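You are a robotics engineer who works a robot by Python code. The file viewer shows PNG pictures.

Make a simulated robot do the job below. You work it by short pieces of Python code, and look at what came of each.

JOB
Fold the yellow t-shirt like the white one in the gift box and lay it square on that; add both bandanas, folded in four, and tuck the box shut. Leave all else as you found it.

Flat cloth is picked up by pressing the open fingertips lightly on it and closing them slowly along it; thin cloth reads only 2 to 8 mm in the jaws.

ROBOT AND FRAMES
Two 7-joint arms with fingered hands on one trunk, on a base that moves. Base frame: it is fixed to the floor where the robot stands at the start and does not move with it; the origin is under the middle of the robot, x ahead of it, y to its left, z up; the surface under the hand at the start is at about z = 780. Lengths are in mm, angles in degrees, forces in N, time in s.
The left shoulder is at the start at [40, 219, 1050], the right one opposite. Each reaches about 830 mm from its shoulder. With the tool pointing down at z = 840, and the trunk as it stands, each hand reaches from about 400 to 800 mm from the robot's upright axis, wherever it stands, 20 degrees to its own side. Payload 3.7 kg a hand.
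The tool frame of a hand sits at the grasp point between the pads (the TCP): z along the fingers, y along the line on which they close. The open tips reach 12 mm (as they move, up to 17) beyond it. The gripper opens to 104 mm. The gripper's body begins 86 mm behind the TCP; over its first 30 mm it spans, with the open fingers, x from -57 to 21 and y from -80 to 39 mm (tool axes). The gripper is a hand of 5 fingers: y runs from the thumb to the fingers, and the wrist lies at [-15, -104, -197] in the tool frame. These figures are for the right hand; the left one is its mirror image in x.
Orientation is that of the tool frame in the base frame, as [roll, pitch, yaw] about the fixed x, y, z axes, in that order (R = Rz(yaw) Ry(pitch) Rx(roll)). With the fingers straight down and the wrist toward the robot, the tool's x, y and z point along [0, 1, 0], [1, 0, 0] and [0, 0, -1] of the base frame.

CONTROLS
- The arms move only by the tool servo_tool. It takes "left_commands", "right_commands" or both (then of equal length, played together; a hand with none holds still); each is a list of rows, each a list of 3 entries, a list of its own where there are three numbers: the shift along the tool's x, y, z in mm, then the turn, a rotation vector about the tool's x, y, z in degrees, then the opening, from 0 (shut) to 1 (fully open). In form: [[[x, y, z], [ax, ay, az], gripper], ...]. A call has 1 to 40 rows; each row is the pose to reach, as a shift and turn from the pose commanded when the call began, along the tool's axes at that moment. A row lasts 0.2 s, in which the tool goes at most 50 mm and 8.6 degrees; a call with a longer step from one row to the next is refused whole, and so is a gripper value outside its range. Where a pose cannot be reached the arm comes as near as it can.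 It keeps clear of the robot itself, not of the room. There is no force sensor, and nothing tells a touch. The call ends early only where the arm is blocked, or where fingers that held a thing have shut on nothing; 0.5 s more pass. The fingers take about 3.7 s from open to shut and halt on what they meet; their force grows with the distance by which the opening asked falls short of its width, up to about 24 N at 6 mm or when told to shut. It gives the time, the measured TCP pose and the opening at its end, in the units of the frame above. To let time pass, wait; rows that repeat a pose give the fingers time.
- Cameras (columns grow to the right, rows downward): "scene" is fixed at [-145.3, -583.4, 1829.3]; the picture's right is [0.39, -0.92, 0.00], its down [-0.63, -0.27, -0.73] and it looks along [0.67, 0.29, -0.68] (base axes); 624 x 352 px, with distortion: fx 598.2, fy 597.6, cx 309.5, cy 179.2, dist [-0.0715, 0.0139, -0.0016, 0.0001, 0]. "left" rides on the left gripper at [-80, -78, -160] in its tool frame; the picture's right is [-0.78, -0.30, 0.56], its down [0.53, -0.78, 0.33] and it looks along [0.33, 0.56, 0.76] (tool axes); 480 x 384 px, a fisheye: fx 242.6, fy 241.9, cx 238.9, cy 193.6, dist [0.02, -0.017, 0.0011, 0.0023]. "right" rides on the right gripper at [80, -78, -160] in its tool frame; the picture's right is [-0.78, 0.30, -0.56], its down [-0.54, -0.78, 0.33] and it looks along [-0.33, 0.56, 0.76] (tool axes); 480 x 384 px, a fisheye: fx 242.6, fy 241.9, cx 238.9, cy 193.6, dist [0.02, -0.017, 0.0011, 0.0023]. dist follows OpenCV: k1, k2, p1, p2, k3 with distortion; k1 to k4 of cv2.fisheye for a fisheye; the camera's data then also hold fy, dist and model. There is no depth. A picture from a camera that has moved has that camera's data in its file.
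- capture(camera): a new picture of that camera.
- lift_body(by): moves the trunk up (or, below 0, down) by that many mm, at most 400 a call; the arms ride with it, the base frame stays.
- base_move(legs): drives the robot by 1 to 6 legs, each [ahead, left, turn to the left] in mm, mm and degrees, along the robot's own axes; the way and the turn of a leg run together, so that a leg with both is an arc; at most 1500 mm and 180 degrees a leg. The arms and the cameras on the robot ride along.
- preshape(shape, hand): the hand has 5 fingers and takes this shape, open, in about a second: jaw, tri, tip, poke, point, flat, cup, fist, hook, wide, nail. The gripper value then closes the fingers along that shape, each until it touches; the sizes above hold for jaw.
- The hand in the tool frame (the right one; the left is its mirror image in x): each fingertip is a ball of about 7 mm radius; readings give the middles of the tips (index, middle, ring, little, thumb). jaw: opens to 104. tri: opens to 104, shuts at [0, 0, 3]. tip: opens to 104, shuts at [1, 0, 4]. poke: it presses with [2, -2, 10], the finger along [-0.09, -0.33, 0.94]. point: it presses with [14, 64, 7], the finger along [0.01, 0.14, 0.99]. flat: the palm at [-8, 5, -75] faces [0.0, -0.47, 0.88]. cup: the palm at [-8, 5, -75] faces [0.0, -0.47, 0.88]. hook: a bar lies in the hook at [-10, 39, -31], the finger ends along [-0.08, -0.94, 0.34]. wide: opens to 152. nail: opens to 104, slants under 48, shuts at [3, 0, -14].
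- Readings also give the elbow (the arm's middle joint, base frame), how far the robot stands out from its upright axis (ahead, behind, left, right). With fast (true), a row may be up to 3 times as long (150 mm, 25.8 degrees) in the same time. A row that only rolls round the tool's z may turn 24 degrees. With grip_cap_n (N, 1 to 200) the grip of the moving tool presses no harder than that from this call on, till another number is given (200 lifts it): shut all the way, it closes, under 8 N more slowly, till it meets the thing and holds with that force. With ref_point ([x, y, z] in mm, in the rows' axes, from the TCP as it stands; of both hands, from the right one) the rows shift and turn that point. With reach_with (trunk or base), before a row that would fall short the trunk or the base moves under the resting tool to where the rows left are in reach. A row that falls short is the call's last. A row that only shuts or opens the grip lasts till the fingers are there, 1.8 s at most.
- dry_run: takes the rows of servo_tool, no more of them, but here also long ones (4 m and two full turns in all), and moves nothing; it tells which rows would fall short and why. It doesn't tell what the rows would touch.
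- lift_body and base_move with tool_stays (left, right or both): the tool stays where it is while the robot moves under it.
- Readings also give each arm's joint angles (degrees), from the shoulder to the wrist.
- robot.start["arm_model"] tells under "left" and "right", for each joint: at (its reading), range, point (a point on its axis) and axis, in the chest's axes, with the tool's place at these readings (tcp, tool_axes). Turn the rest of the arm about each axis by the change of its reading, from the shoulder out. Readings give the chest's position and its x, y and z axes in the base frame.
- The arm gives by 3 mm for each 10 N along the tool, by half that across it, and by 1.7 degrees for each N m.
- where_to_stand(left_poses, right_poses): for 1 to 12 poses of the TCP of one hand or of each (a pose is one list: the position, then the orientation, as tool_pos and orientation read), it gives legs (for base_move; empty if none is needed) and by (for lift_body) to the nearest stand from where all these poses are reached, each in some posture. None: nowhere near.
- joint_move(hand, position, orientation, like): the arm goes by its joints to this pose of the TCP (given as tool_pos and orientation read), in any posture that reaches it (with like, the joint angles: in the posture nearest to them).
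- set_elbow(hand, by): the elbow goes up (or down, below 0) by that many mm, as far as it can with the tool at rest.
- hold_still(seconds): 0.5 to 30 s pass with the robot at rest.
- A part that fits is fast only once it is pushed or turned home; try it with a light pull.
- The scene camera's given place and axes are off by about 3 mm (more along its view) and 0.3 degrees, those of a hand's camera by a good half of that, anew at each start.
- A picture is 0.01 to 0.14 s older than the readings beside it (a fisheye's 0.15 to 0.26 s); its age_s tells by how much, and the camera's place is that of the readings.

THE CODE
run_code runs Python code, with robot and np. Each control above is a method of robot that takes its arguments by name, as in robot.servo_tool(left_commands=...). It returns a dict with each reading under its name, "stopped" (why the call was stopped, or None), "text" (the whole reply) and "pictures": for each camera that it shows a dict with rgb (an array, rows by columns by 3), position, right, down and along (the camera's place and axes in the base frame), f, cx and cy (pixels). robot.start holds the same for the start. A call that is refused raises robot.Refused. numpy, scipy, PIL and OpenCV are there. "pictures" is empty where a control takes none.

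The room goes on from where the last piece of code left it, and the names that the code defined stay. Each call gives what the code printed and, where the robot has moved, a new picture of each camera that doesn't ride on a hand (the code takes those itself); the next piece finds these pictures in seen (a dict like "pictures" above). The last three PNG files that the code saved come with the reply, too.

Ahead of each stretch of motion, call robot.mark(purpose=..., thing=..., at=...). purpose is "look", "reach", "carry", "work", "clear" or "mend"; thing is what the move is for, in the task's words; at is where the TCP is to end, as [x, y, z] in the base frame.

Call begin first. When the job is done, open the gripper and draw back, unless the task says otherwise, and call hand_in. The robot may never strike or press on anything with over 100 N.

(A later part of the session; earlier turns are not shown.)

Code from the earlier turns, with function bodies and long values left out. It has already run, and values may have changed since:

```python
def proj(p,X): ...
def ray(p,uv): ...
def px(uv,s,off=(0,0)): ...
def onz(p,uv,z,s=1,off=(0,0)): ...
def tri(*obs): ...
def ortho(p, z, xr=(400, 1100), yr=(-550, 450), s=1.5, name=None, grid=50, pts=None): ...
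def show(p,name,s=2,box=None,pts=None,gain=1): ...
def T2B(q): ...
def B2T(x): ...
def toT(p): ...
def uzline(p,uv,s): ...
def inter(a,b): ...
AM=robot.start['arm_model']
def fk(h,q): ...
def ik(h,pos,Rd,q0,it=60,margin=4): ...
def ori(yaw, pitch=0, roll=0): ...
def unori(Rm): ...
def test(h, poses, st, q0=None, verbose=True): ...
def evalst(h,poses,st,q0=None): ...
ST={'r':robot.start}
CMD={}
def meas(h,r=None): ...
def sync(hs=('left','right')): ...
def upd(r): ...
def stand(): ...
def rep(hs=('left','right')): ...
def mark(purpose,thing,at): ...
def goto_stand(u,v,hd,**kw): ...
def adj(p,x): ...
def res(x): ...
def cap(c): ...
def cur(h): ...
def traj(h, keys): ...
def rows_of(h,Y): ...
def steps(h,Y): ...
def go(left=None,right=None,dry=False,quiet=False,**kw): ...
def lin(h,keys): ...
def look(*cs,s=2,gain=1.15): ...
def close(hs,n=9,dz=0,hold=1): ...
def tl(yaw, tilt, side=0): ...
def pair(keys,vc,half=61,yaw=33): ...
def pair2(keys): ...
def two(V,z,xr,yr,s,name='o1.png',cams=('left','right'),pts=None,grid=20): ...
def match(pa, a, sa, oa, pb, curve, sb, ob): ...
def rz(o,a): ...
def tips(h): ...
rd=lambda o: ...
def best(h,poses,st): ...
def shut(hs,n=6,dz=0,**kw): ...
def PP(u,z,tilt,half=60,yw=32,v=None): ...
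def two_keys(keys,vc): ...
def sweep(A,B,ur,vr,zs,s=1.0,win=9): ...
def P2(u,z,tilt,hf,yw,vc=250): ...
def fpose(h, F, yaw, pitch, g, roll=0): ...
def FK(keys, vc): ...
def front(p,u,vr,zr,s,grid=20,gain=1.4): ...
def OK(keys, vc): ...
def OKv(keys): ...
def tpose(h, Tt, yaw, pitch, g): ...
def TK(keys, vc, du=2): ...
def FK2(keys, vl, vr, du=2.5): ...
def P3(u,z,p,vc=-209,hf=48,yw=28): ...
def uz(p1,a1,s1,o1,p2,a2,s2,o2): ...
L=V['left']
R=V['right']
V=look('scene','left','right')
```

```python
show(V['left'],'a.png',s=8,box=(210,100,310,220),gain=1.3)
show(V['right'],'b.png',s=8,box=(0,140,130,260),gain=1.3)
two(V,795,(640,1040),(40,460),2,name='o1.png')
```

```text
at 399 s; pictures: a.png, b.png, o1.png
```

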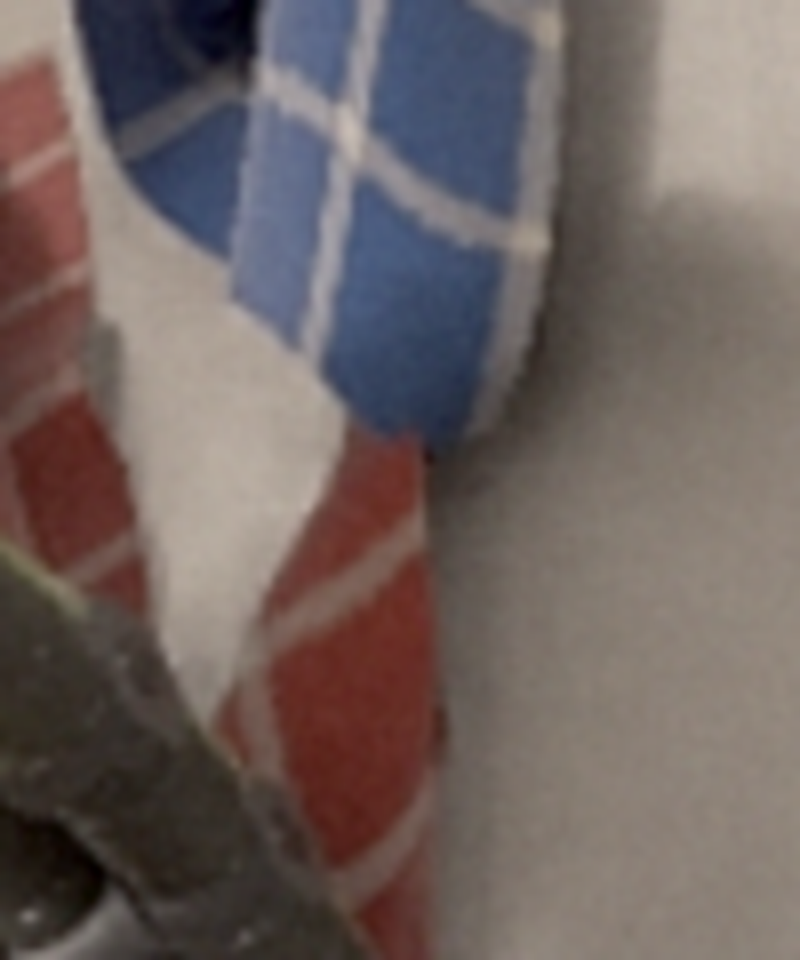

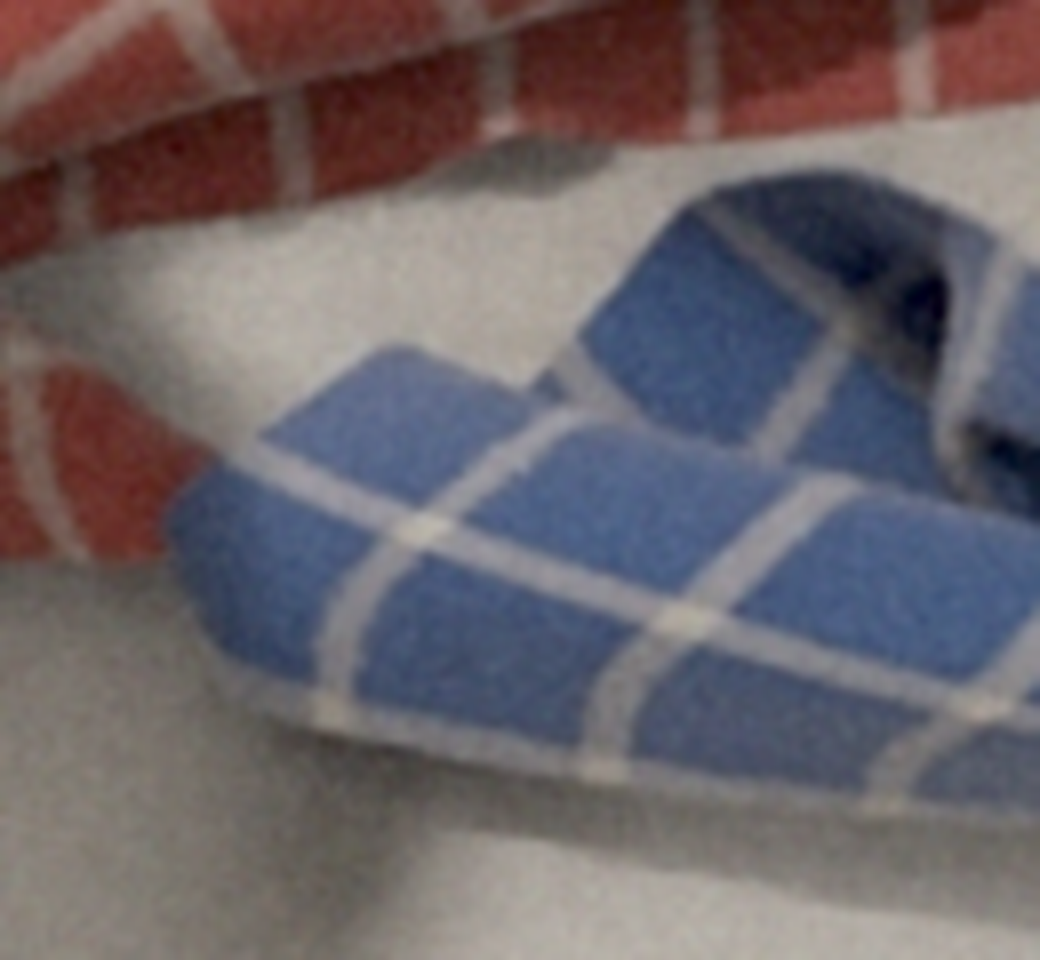

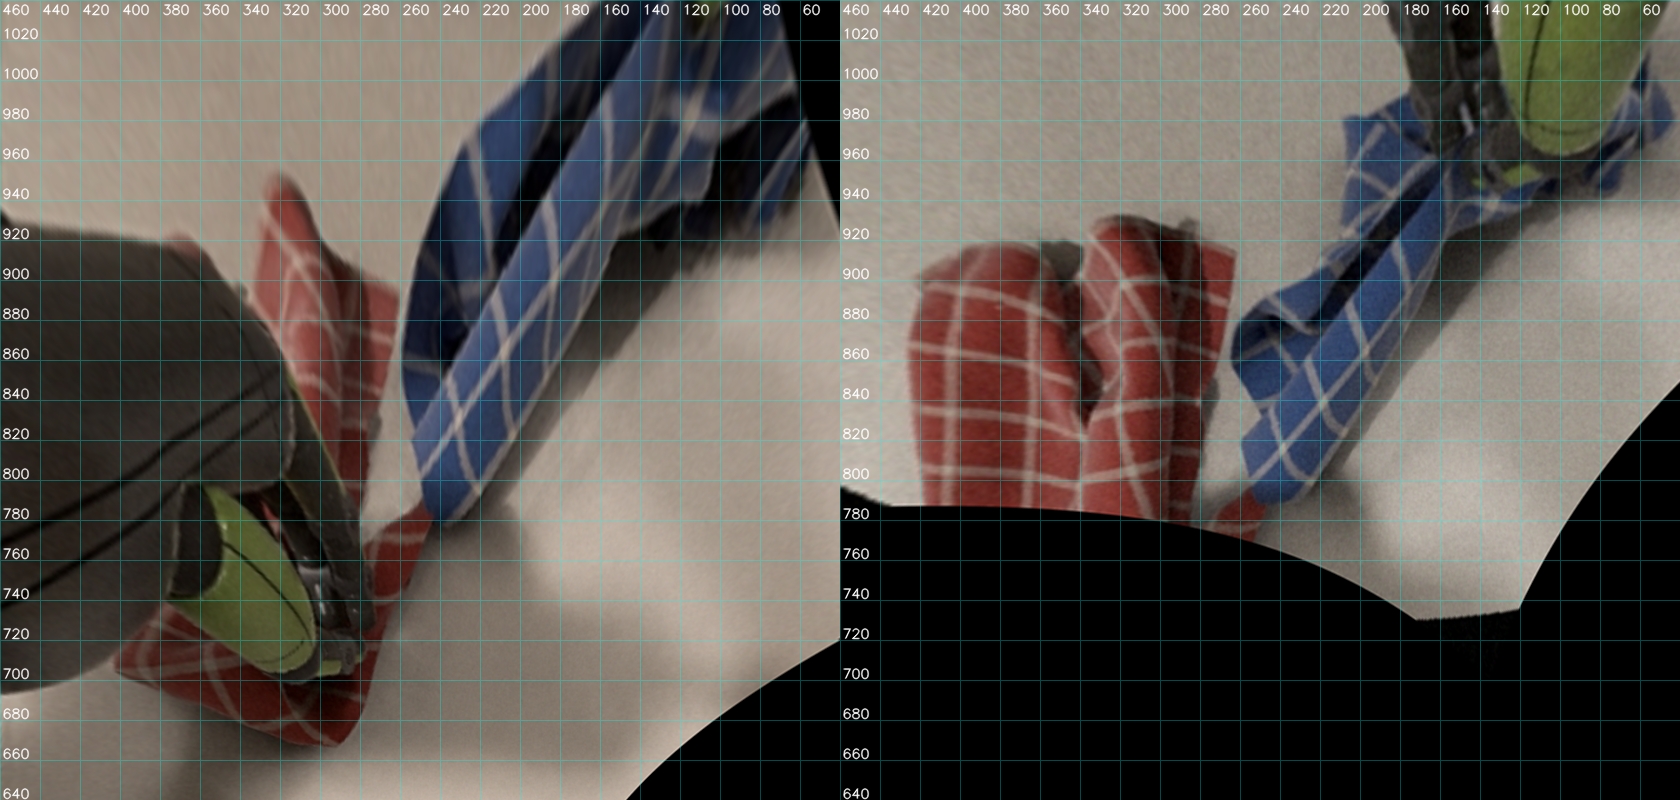

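```python
mark('mend','blue bandana',[932,140,905])
go(right=[(5,[932,140,905,33,4,0,0])])
rep()
V=look('scene','left','right')
```

```text
t 400.5 stopped None stand [ 236.6  271.4    0.  1149.3]
  right [931.3 141.1 903.7] [33.3  3.9  0.1] w 5.0 | meas-cmd [-0.7  1.1 -1.3] q [ 78  23 -74  52  80 -51  -8] elb [ 569.  -51. 1092.]
  wall 9s
t 400.5 stopped None stand [ 236.6  271.4    0.  1149.3]
  left [728.5 289.8 790. ] [-3.   2.9 -0.2] w 5.9 | meas-cmd [ 2.5 -1.2  6. ] q [  72   22 -100  101   29  -74   91] elb [ 561.  592. 1055.]
  right [931.3 141.1 903.7] [33.3  3.9  0.1] w 5.0 | meas-cmd [-0.7  1.1 -1.3] q [ 78  23 -74  52  80 -51  -8] elb [ 569.  -51. 1092.]
at 401 s; pictures: scene, scene_z.png, left.png, right.png
```

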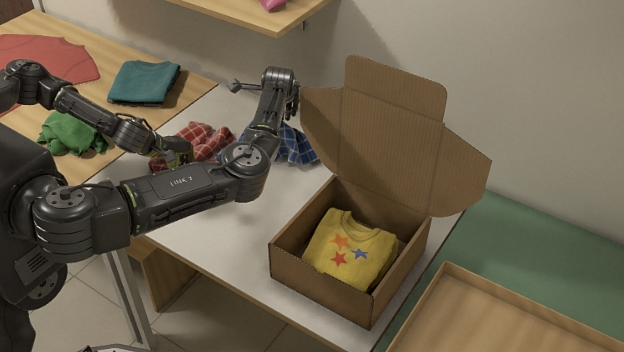

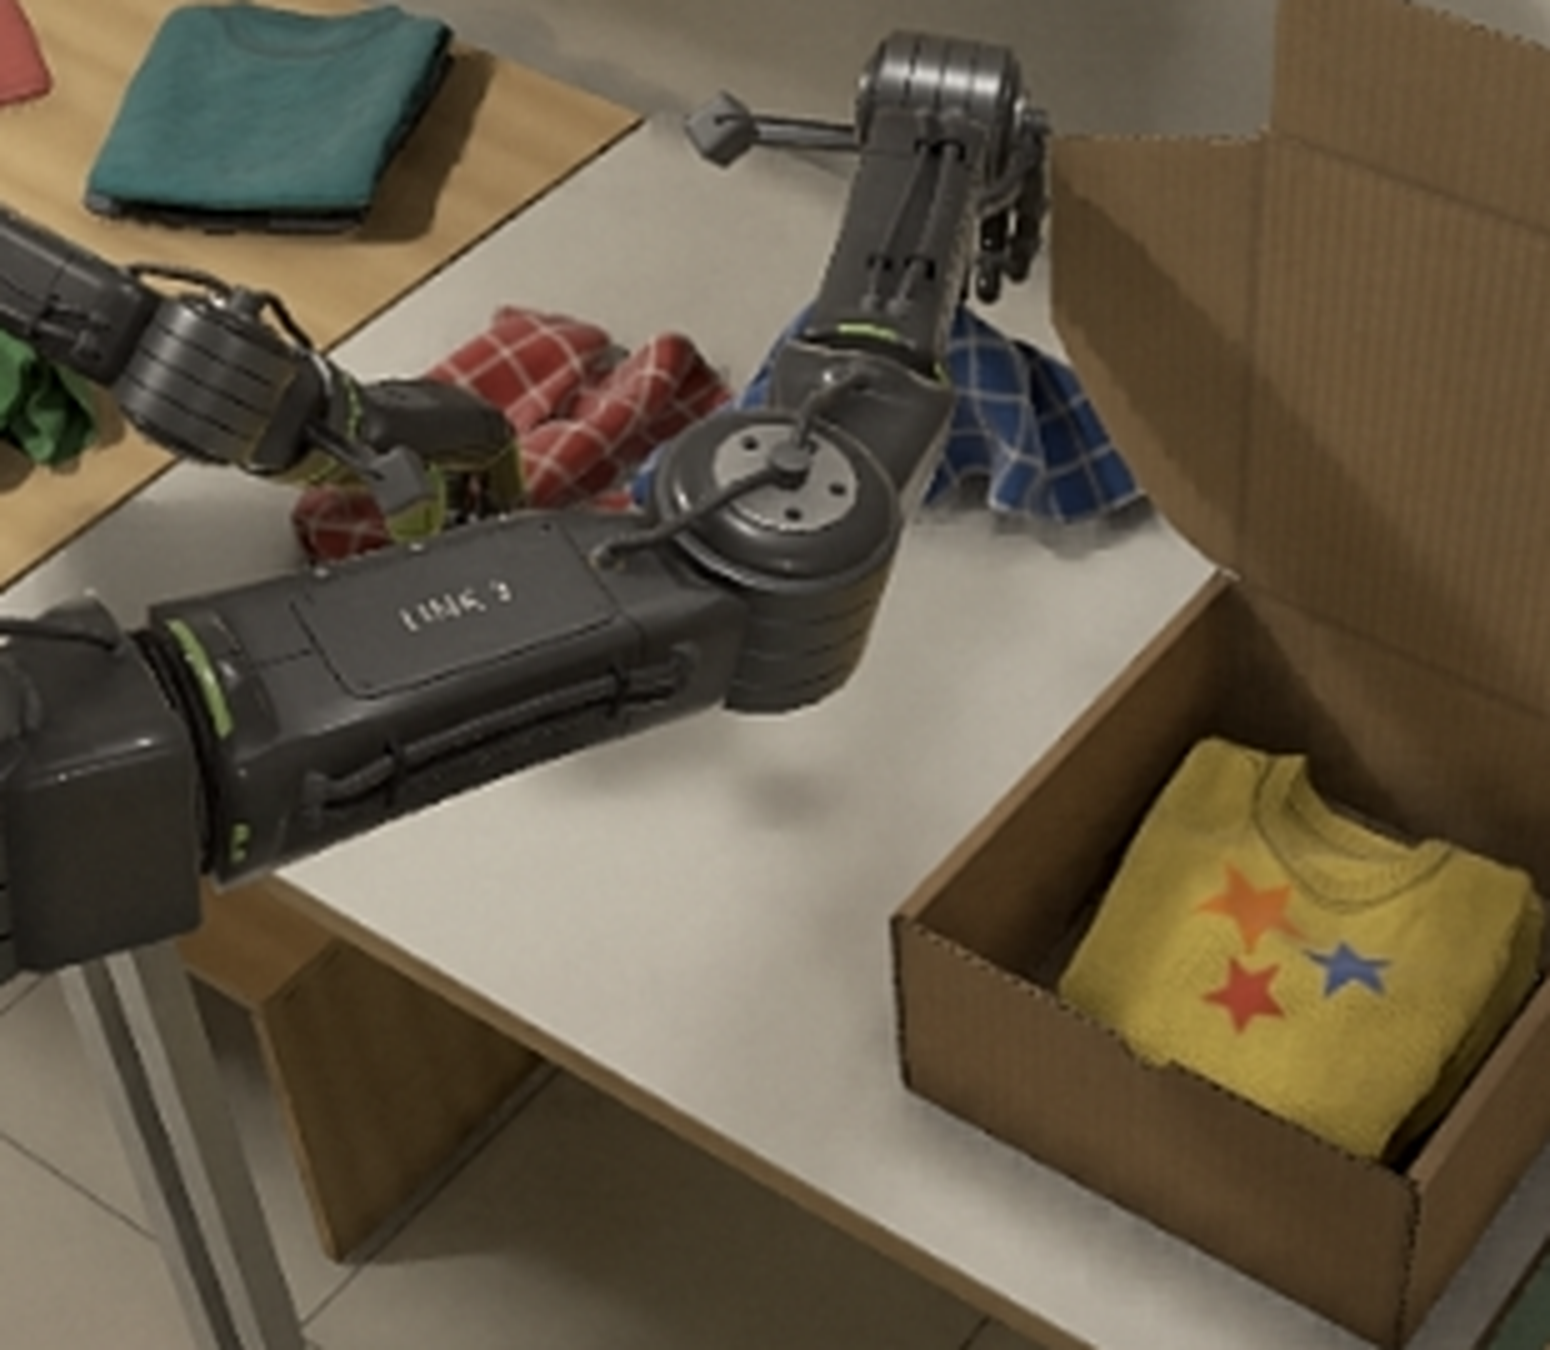

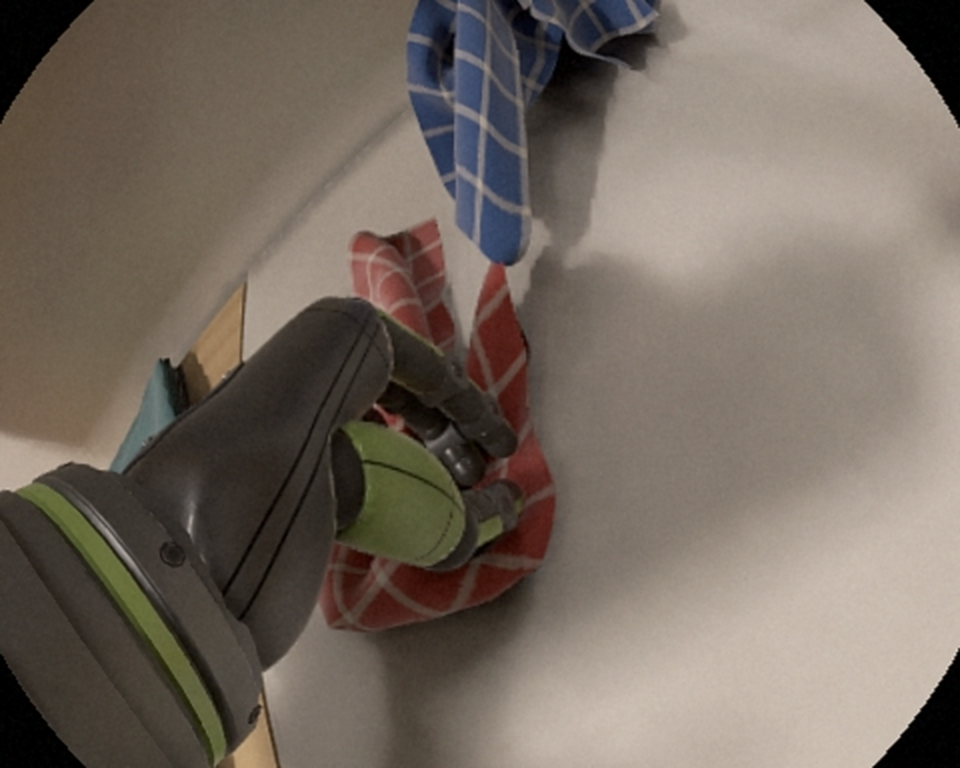

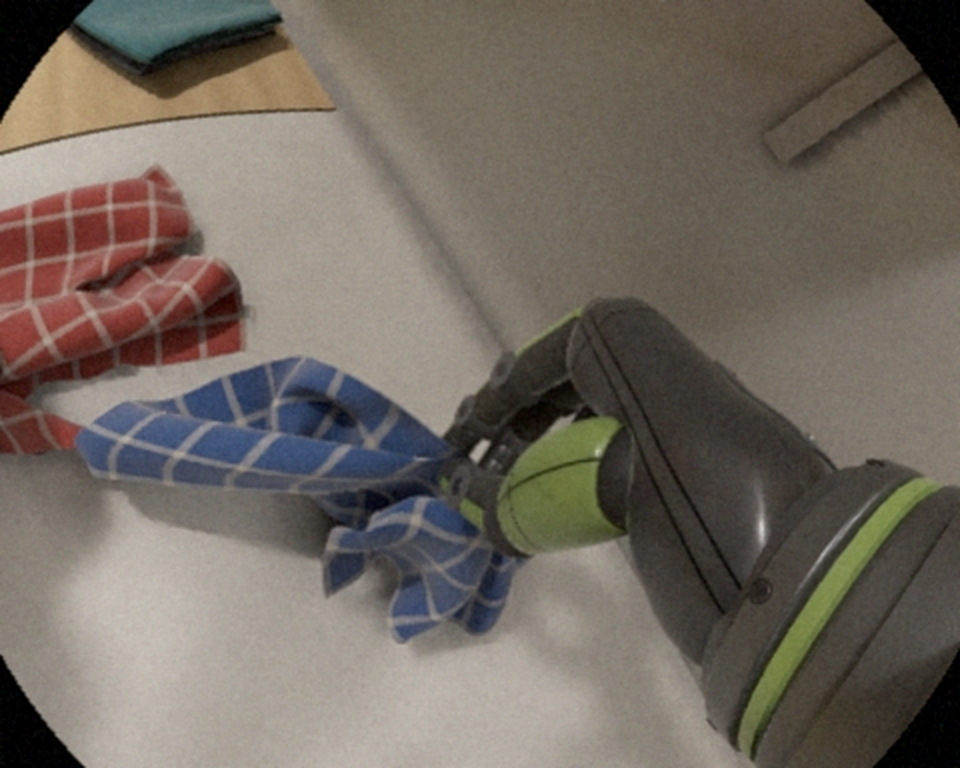

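```python
show(V['left'],'a.png',s=12,box=(215,95,285,175),gain=1.4)
show(V['right'],'b.png',s=12,box=(0,180,90,260),gain=1.4)
P=tri((V['left'],(499,264),2),(V['right'],(78,435),2))
print(P)
print(tips('left'))
```

```text
(array([804.6, 243.5, 808.5]), [3.8, 3.8])
[[741.44634041 282.30504126 785.69293354]
 [738.3578716  300.09163597 785.82861286]
 [733.34172335 317.69355673 790.17379897]
 [736.18433386 332.10711055 802.34421523]
 [717.18024429 290.19367637 787.92587222]]
at 401 s; pictures: a.png, b.png
```

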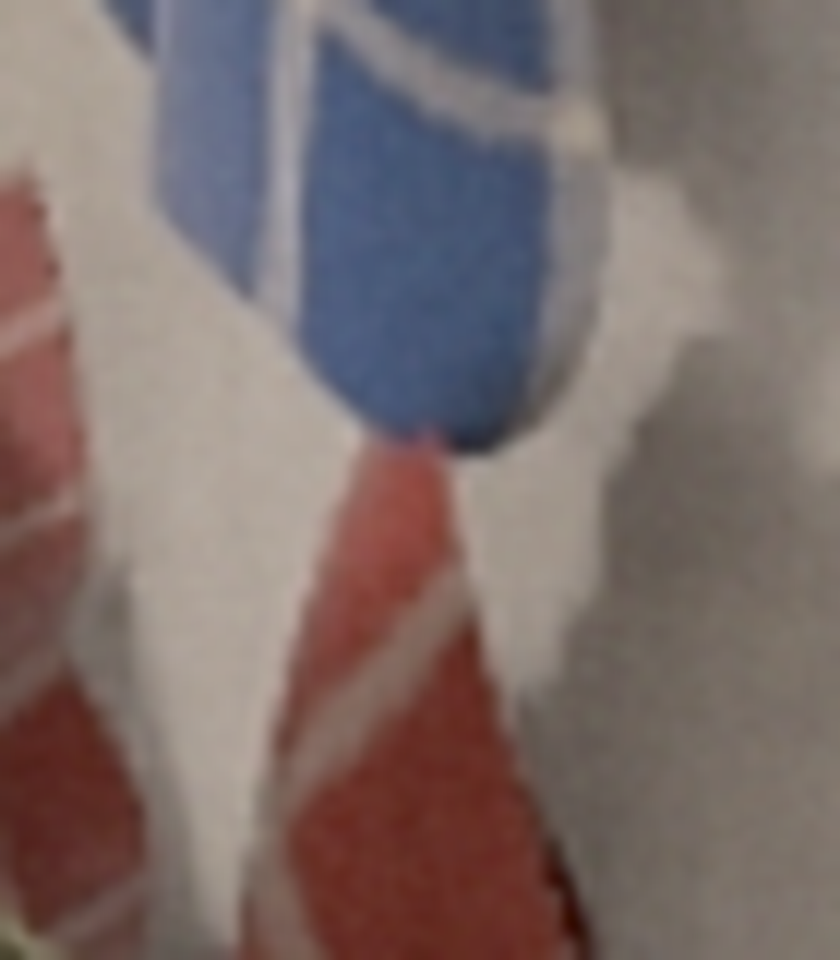

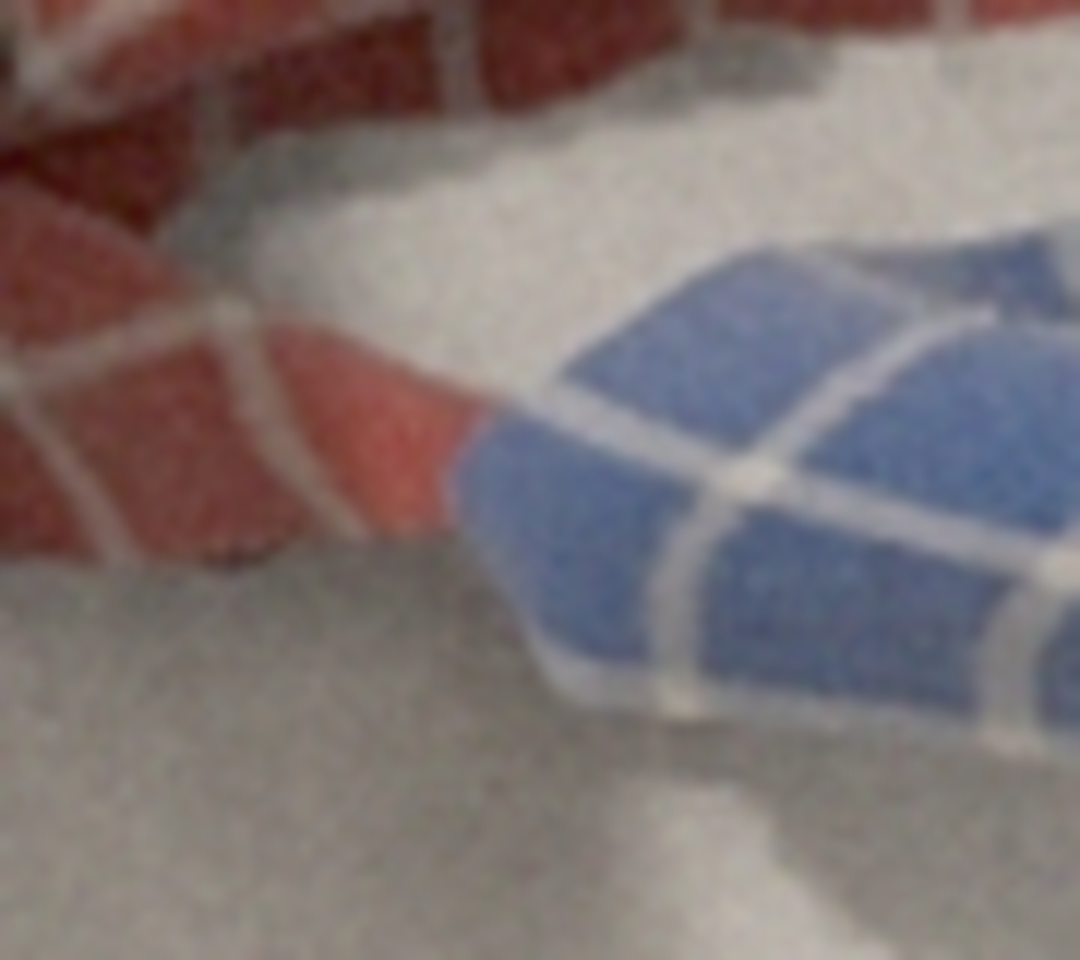

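```python
print([ (j['range']) for j in robot.start['arm_model']['left']['joints']] if 'joints' in robot.start['arm_model']['left'] else robot.start['arm_model']['left'].keys())
st=stand()
q0=ST['r']['left_joint angles']
for yaw in (40,25,-80,-100,-115,-125):
    print(yaw); test('left',[[778,262,789,yaw,2,0]],st,q0)
```

```text
dict_keys(['at', 'range', 'point', 'axis', 'slides', 'tcp', 'tool_axes'])
40
left [778, 262, 789, 40, 2, 0] err 0.1 [ 68.  -1. -91.  68.  34. -96. 112.] elbow [ 570.  468. 1033.] wrist [683. 202. 982.]
25
left [778, 262, 789, 25, 2, 0] err 0.0 [ 70.   5. -94.  77.  33. -88. 103.] elbow [ 573.  500. 1039.] wrist [671. 229. 982.]
-80
left [778, 262, 789, -80, 2, 0] err 0.0 [ 57.  15. -62.  64.  80. -62. -45.] elbow [542. 555. 988.] wrist [773. 374. 982.]
-100
left [778, 262, 789, -100, 2, 0] err 86.4 [  93.   16. -129.   87.   85.  -12.  -15.] elbow [ 585.  565. 1155.] wrist [693. 357. 978.]
-115
left [778, 262, 789, -115, 2, 0] err 0.1 [ 64.  -4. -47.  27.  79. -87. -95.] elbow [ 566.  457. 1026.] wrist [838. 357. 982.]
-125
left [778, 262, 789, -125, 2, 0] err 6.4 [  76.   -8. -108.   13.  141.  -83. -112.] elbow [ 576.  431. 1068.] wrist [845. 347. 985.]
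at 401 s; pictures: none, as the robot has not moved
```

```python
print(AM['left']['range']); print(AM['right']['range'])
two(V,795,(640,1040),(40,460),2,name='o1.png')
two(V,805,(720,860),(200,340),6,name='o2.png',grid=10)
```

```text
[[-66.0, 170.0], [-23.0, 147.0], [-147.0, 147.0], [2.0, 144.0], [-164.0, 164.0], [-115.0, 115.0], [-172.0, 172.0]]
[[-66.0, 170.0], [-23.0, 147.0], [-147.0, 147.0], [2.0, 144.0], [-164.0, 164.0], [-115.0, 115.0], [-172.0, 172.0]]
at 401 s; pictures: o1.png, o2.png
```

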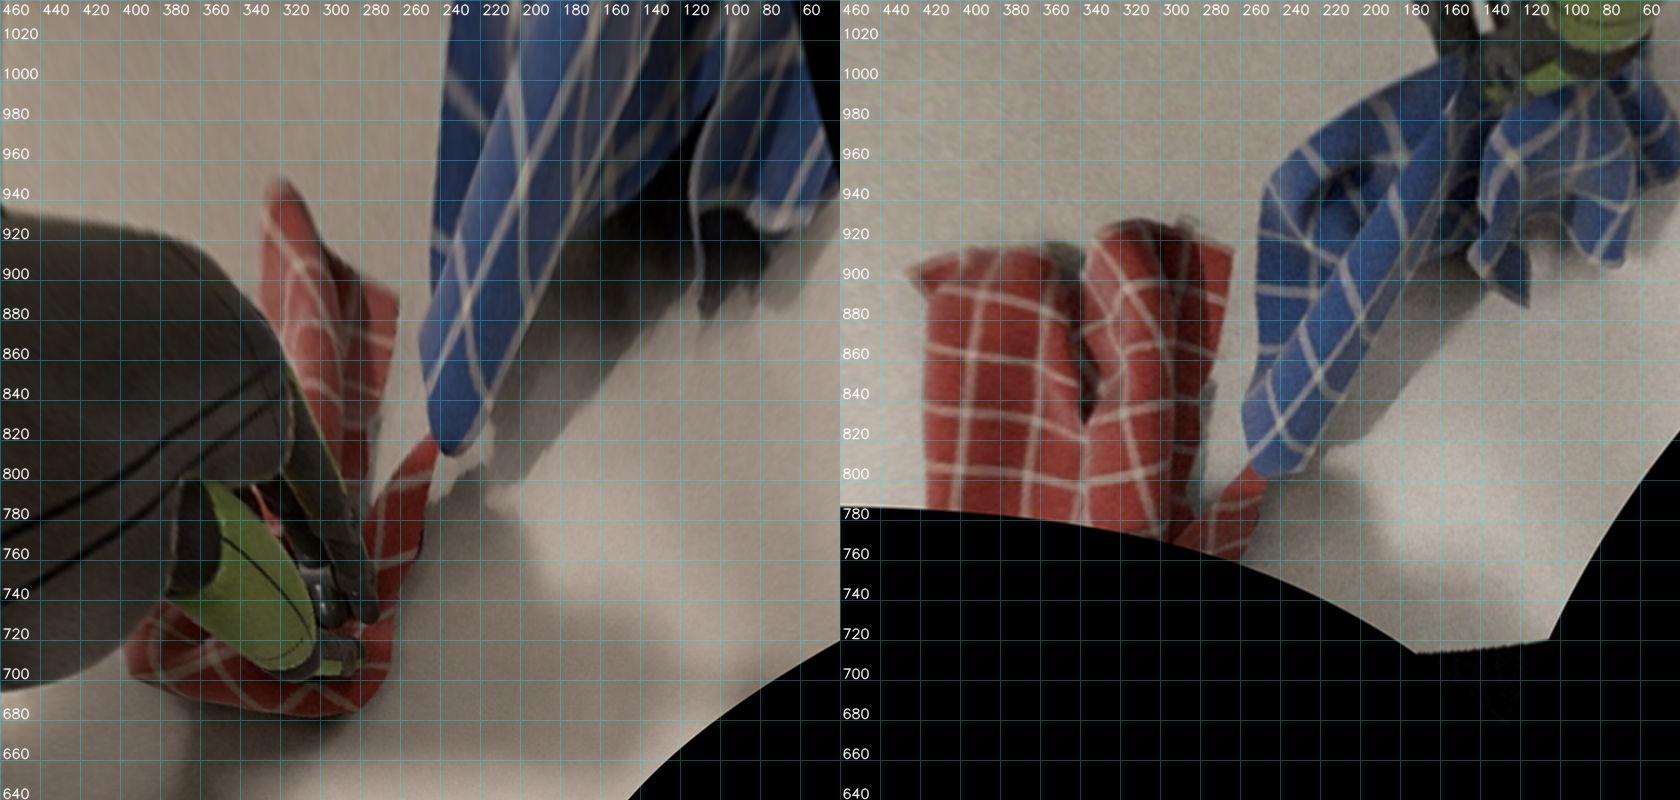

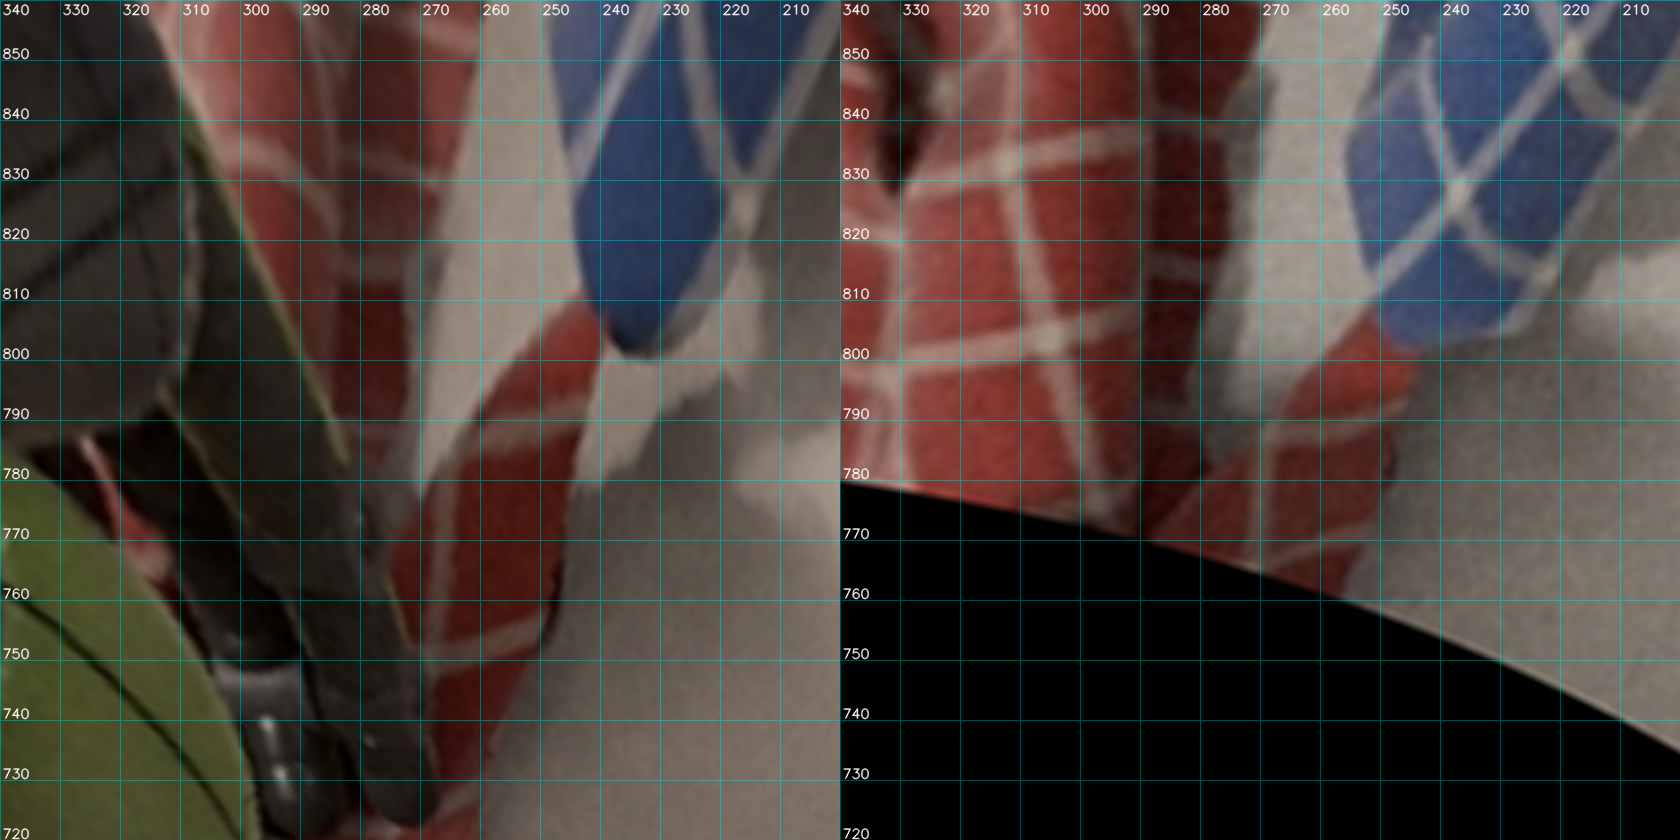

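```python
mark('mend','red bandana',[770,252,826])
go(left=[(2,[728,290,815,0,2,0,.15]),(6,[748,272,836,24,2,0,.35]),(10,[770,252,828,45,2,0,.42])])
V=look('scene','left','right')
print(tips('left'))
two(V,795,(700,880),(180,360),4.6,name='o2.png',grid=10,pts=[tuple(t[:2]) for t in tips('left')])
```

```text
t 403.4 stopped None stand [ 236.6  271.4    0.  1149.1]
  left [769.  251.3 827.3] [44.9  1.9 -0.2] w 43.2 | meas-cmd [-1.  -0.7 -0.7] q [  72   -2  -90   71   38 -103  116] elb [ 577.  460. 1054.]
  wall 8s
[[793.29236504 267.3710372  823.56445971]
 [781.95697945 280.5068923  825.24622793]
 [770.10033107 291.43333149 827.76869018]
 [760.67590069 304.26813139 840.29977248]
 [748.81089675 231.23075319 823.15354647]]
at 403 s; pictures: scene, left.png, right.png, o2.png
```

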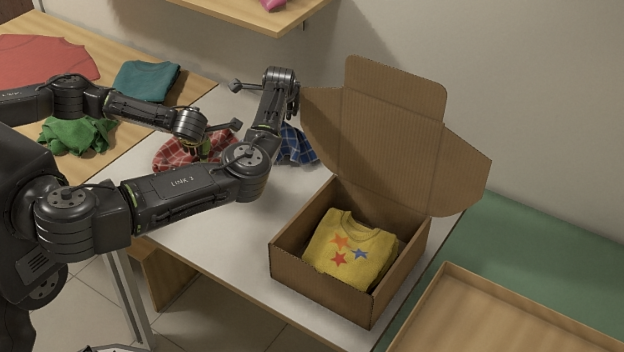

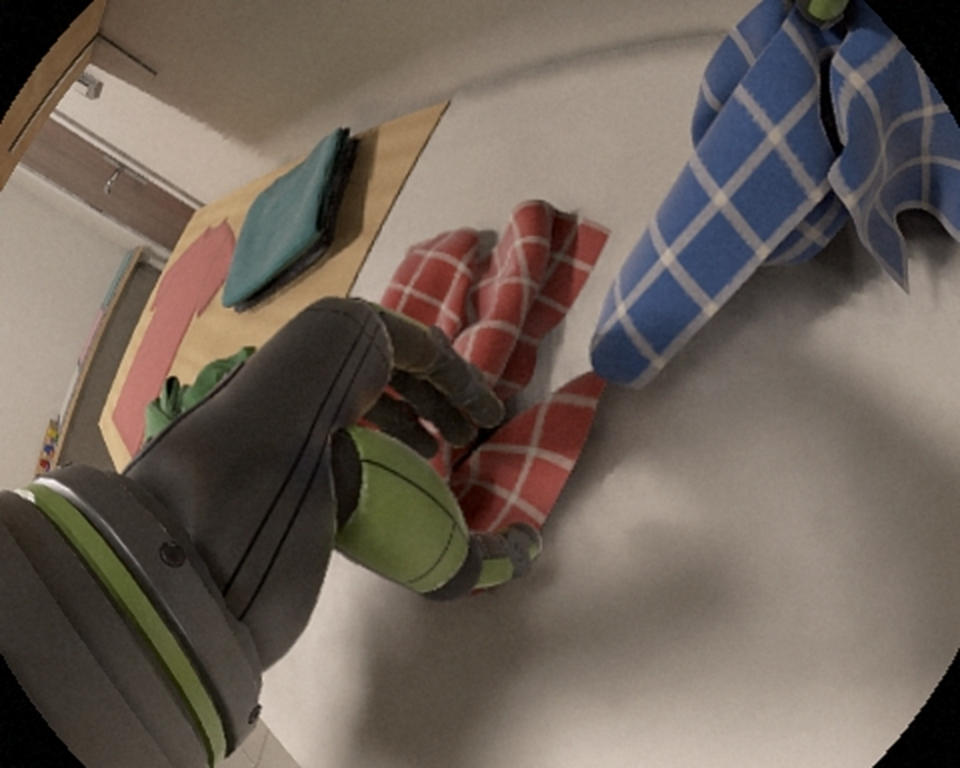

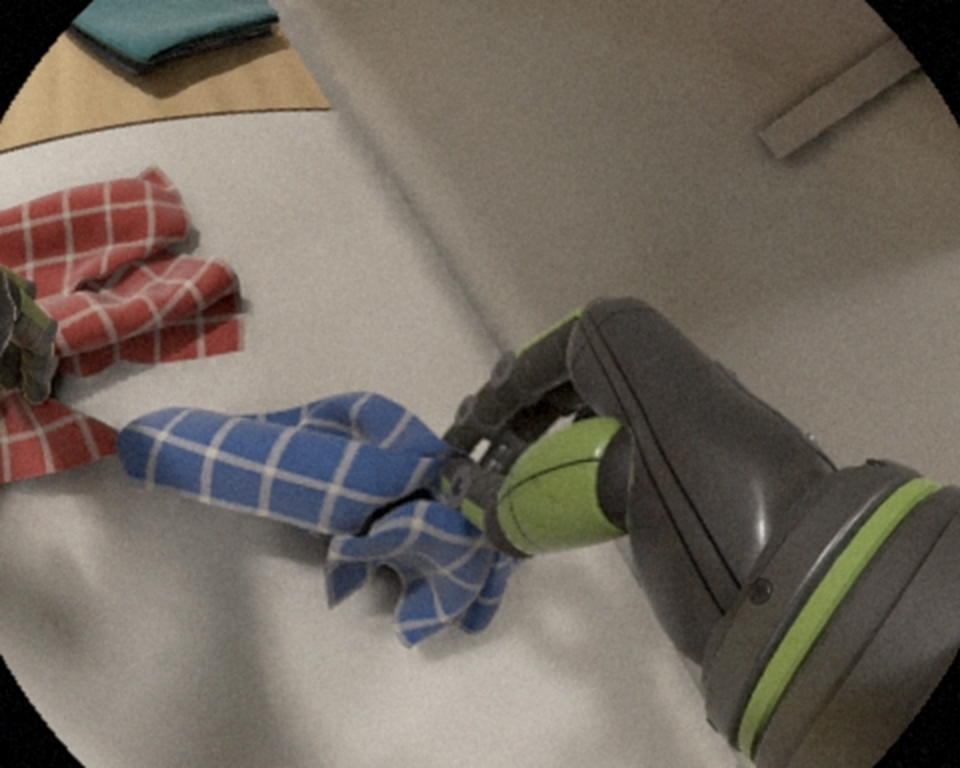

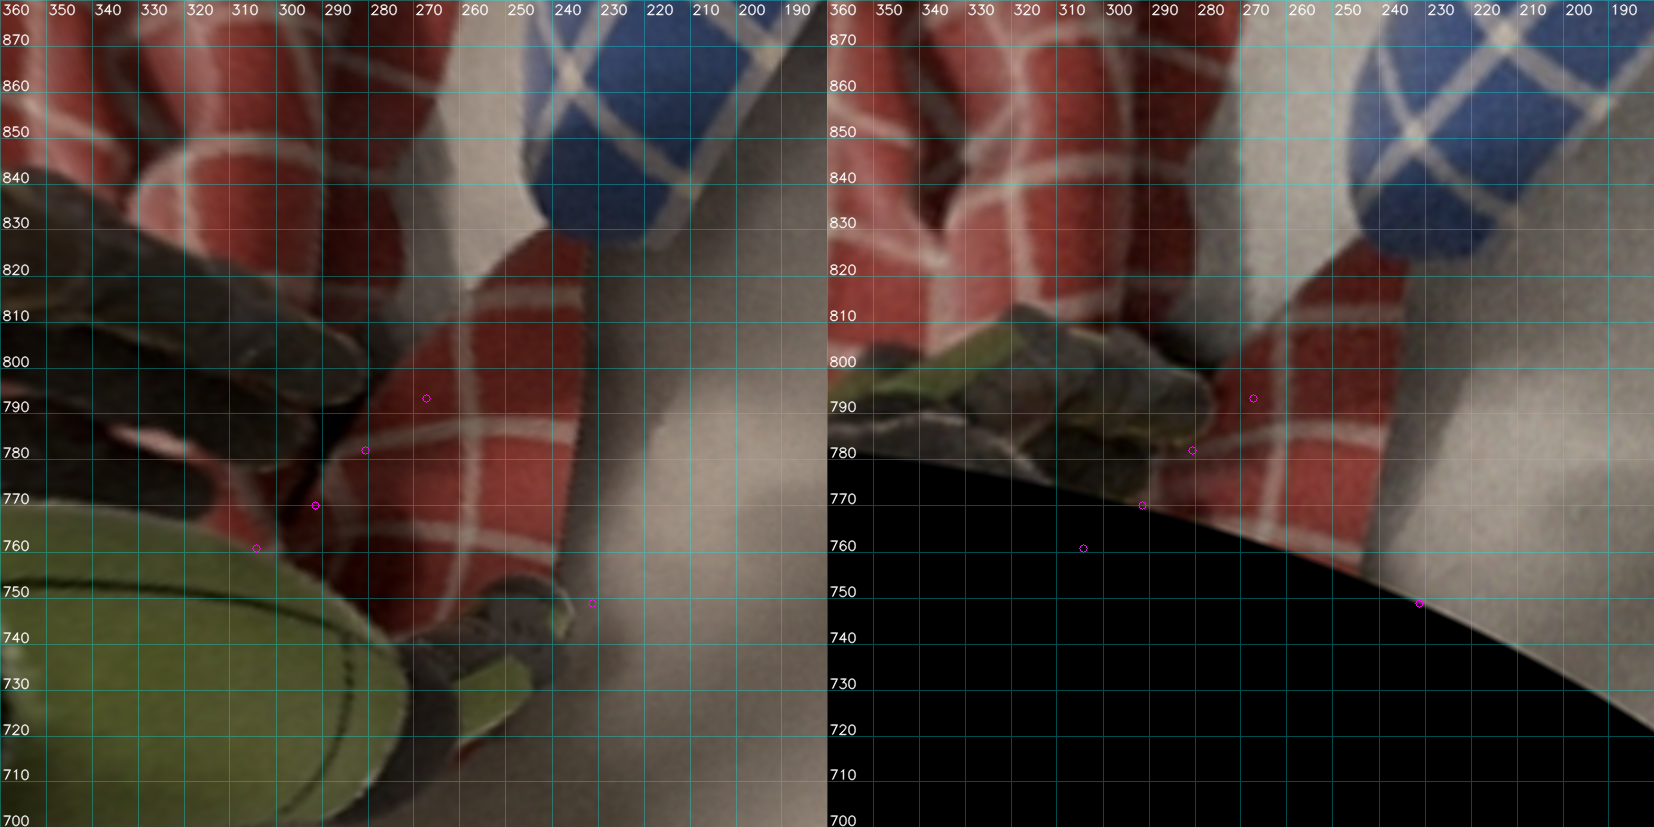

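```python
mark('mend','red bandana',[765,269,786])
go(left=[(3,[766,267,802,40,2.5,0,.35]),(6,[765,269,786,39,2.5,0,.35])])
print(tips('left'))
shut(['left'],8,grip_cap_n=22)
V=look('left','right')
```

```text
t 404.9 stopped None stand [ 236.6  271.4    0.  1149.2]
  left [764.5 268.2 789.7] [39.   2.2 -0.1] w 37.3 | meas-cmd [-0.5 -0.8  3.7] q [ 69   2 -93  75  35 -98 114] elb [ 571.  484. 1035.]
  wall 6s
[[786.84096919 279.33117018 786.54143662]
 [776.65496985 293.47327677 786.94916022]
 [767.3956725  305.79945208 790.5464946 ]
 [759.47473871 318.9713005  802.71083664]
 [744.17599223 251.59989904 785.78887987]]
t 408.1 stopped None stand [ 236.6  271.4    0.  1149.1]
  left [765.  269.  788.3] [39.   2.9 -0.2] w 9.6 | meas-cmd [-0.   0.   2.3] q [ 69   2 -93  75  34 -98 114] elb [ 571.  483. 1034.]
  wall 17s
left [[-6.4, 12.4, 2.6], [11.0, 10.4, 3.5], [27.1, 7.7, -1.0], [42.6, 10.1, -11.8], [-1.6, -1.0, -0.2]]
at 408 s; pictures: scene, left.png, right.png
```

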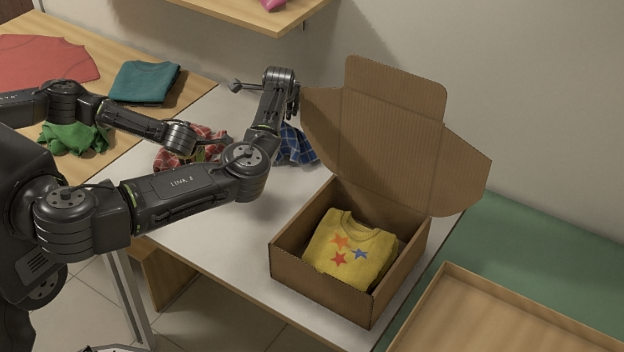

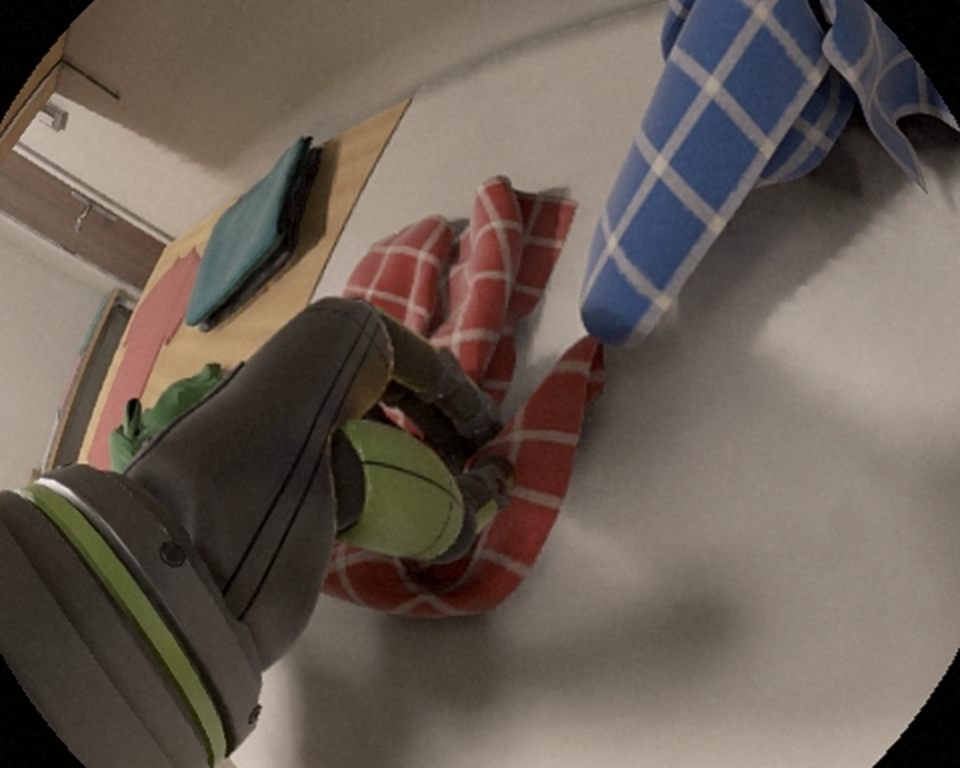

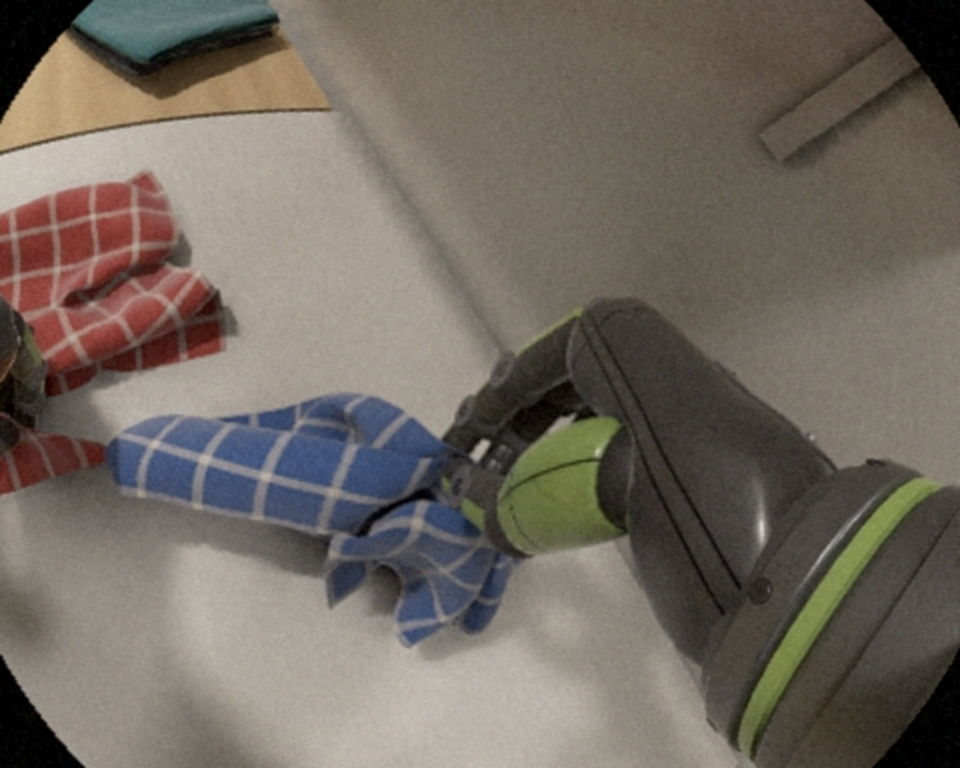

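```python
mark('mend','red bandana',[722,301,796])
go(left=[(2,[759,273,795,39,2.5,0,0]),(6,[722,301,796,39,2.5,0,0])],right=[(6,[932,140,905,33,4,0,0])],grip_cap_n=22)
V=look('left','right')
```

```text
t 409.8 stopped None stand [ 236.6  271.4    0.  1149.7]
  left [724.2 298.4 798.4] [38.8  2.8 -0.8] w 4.6 | meas-cmd [ 2.2 -2.6  2.4] q [  69   10  -94   91   34 -104  120] elb [ 568.  527. 1035.]
  right [929.7 142.9 901.2] [33.5  3.7  0.4] w 2.3 | meas-cmd [-2.3  2.9 -3.8] q [ 78  23 -74  52  80 -51  -8] elb [ 569.  -51. 1091.]
  wall 9s
at 410 s; pictures: scene, left.png, right.png
```

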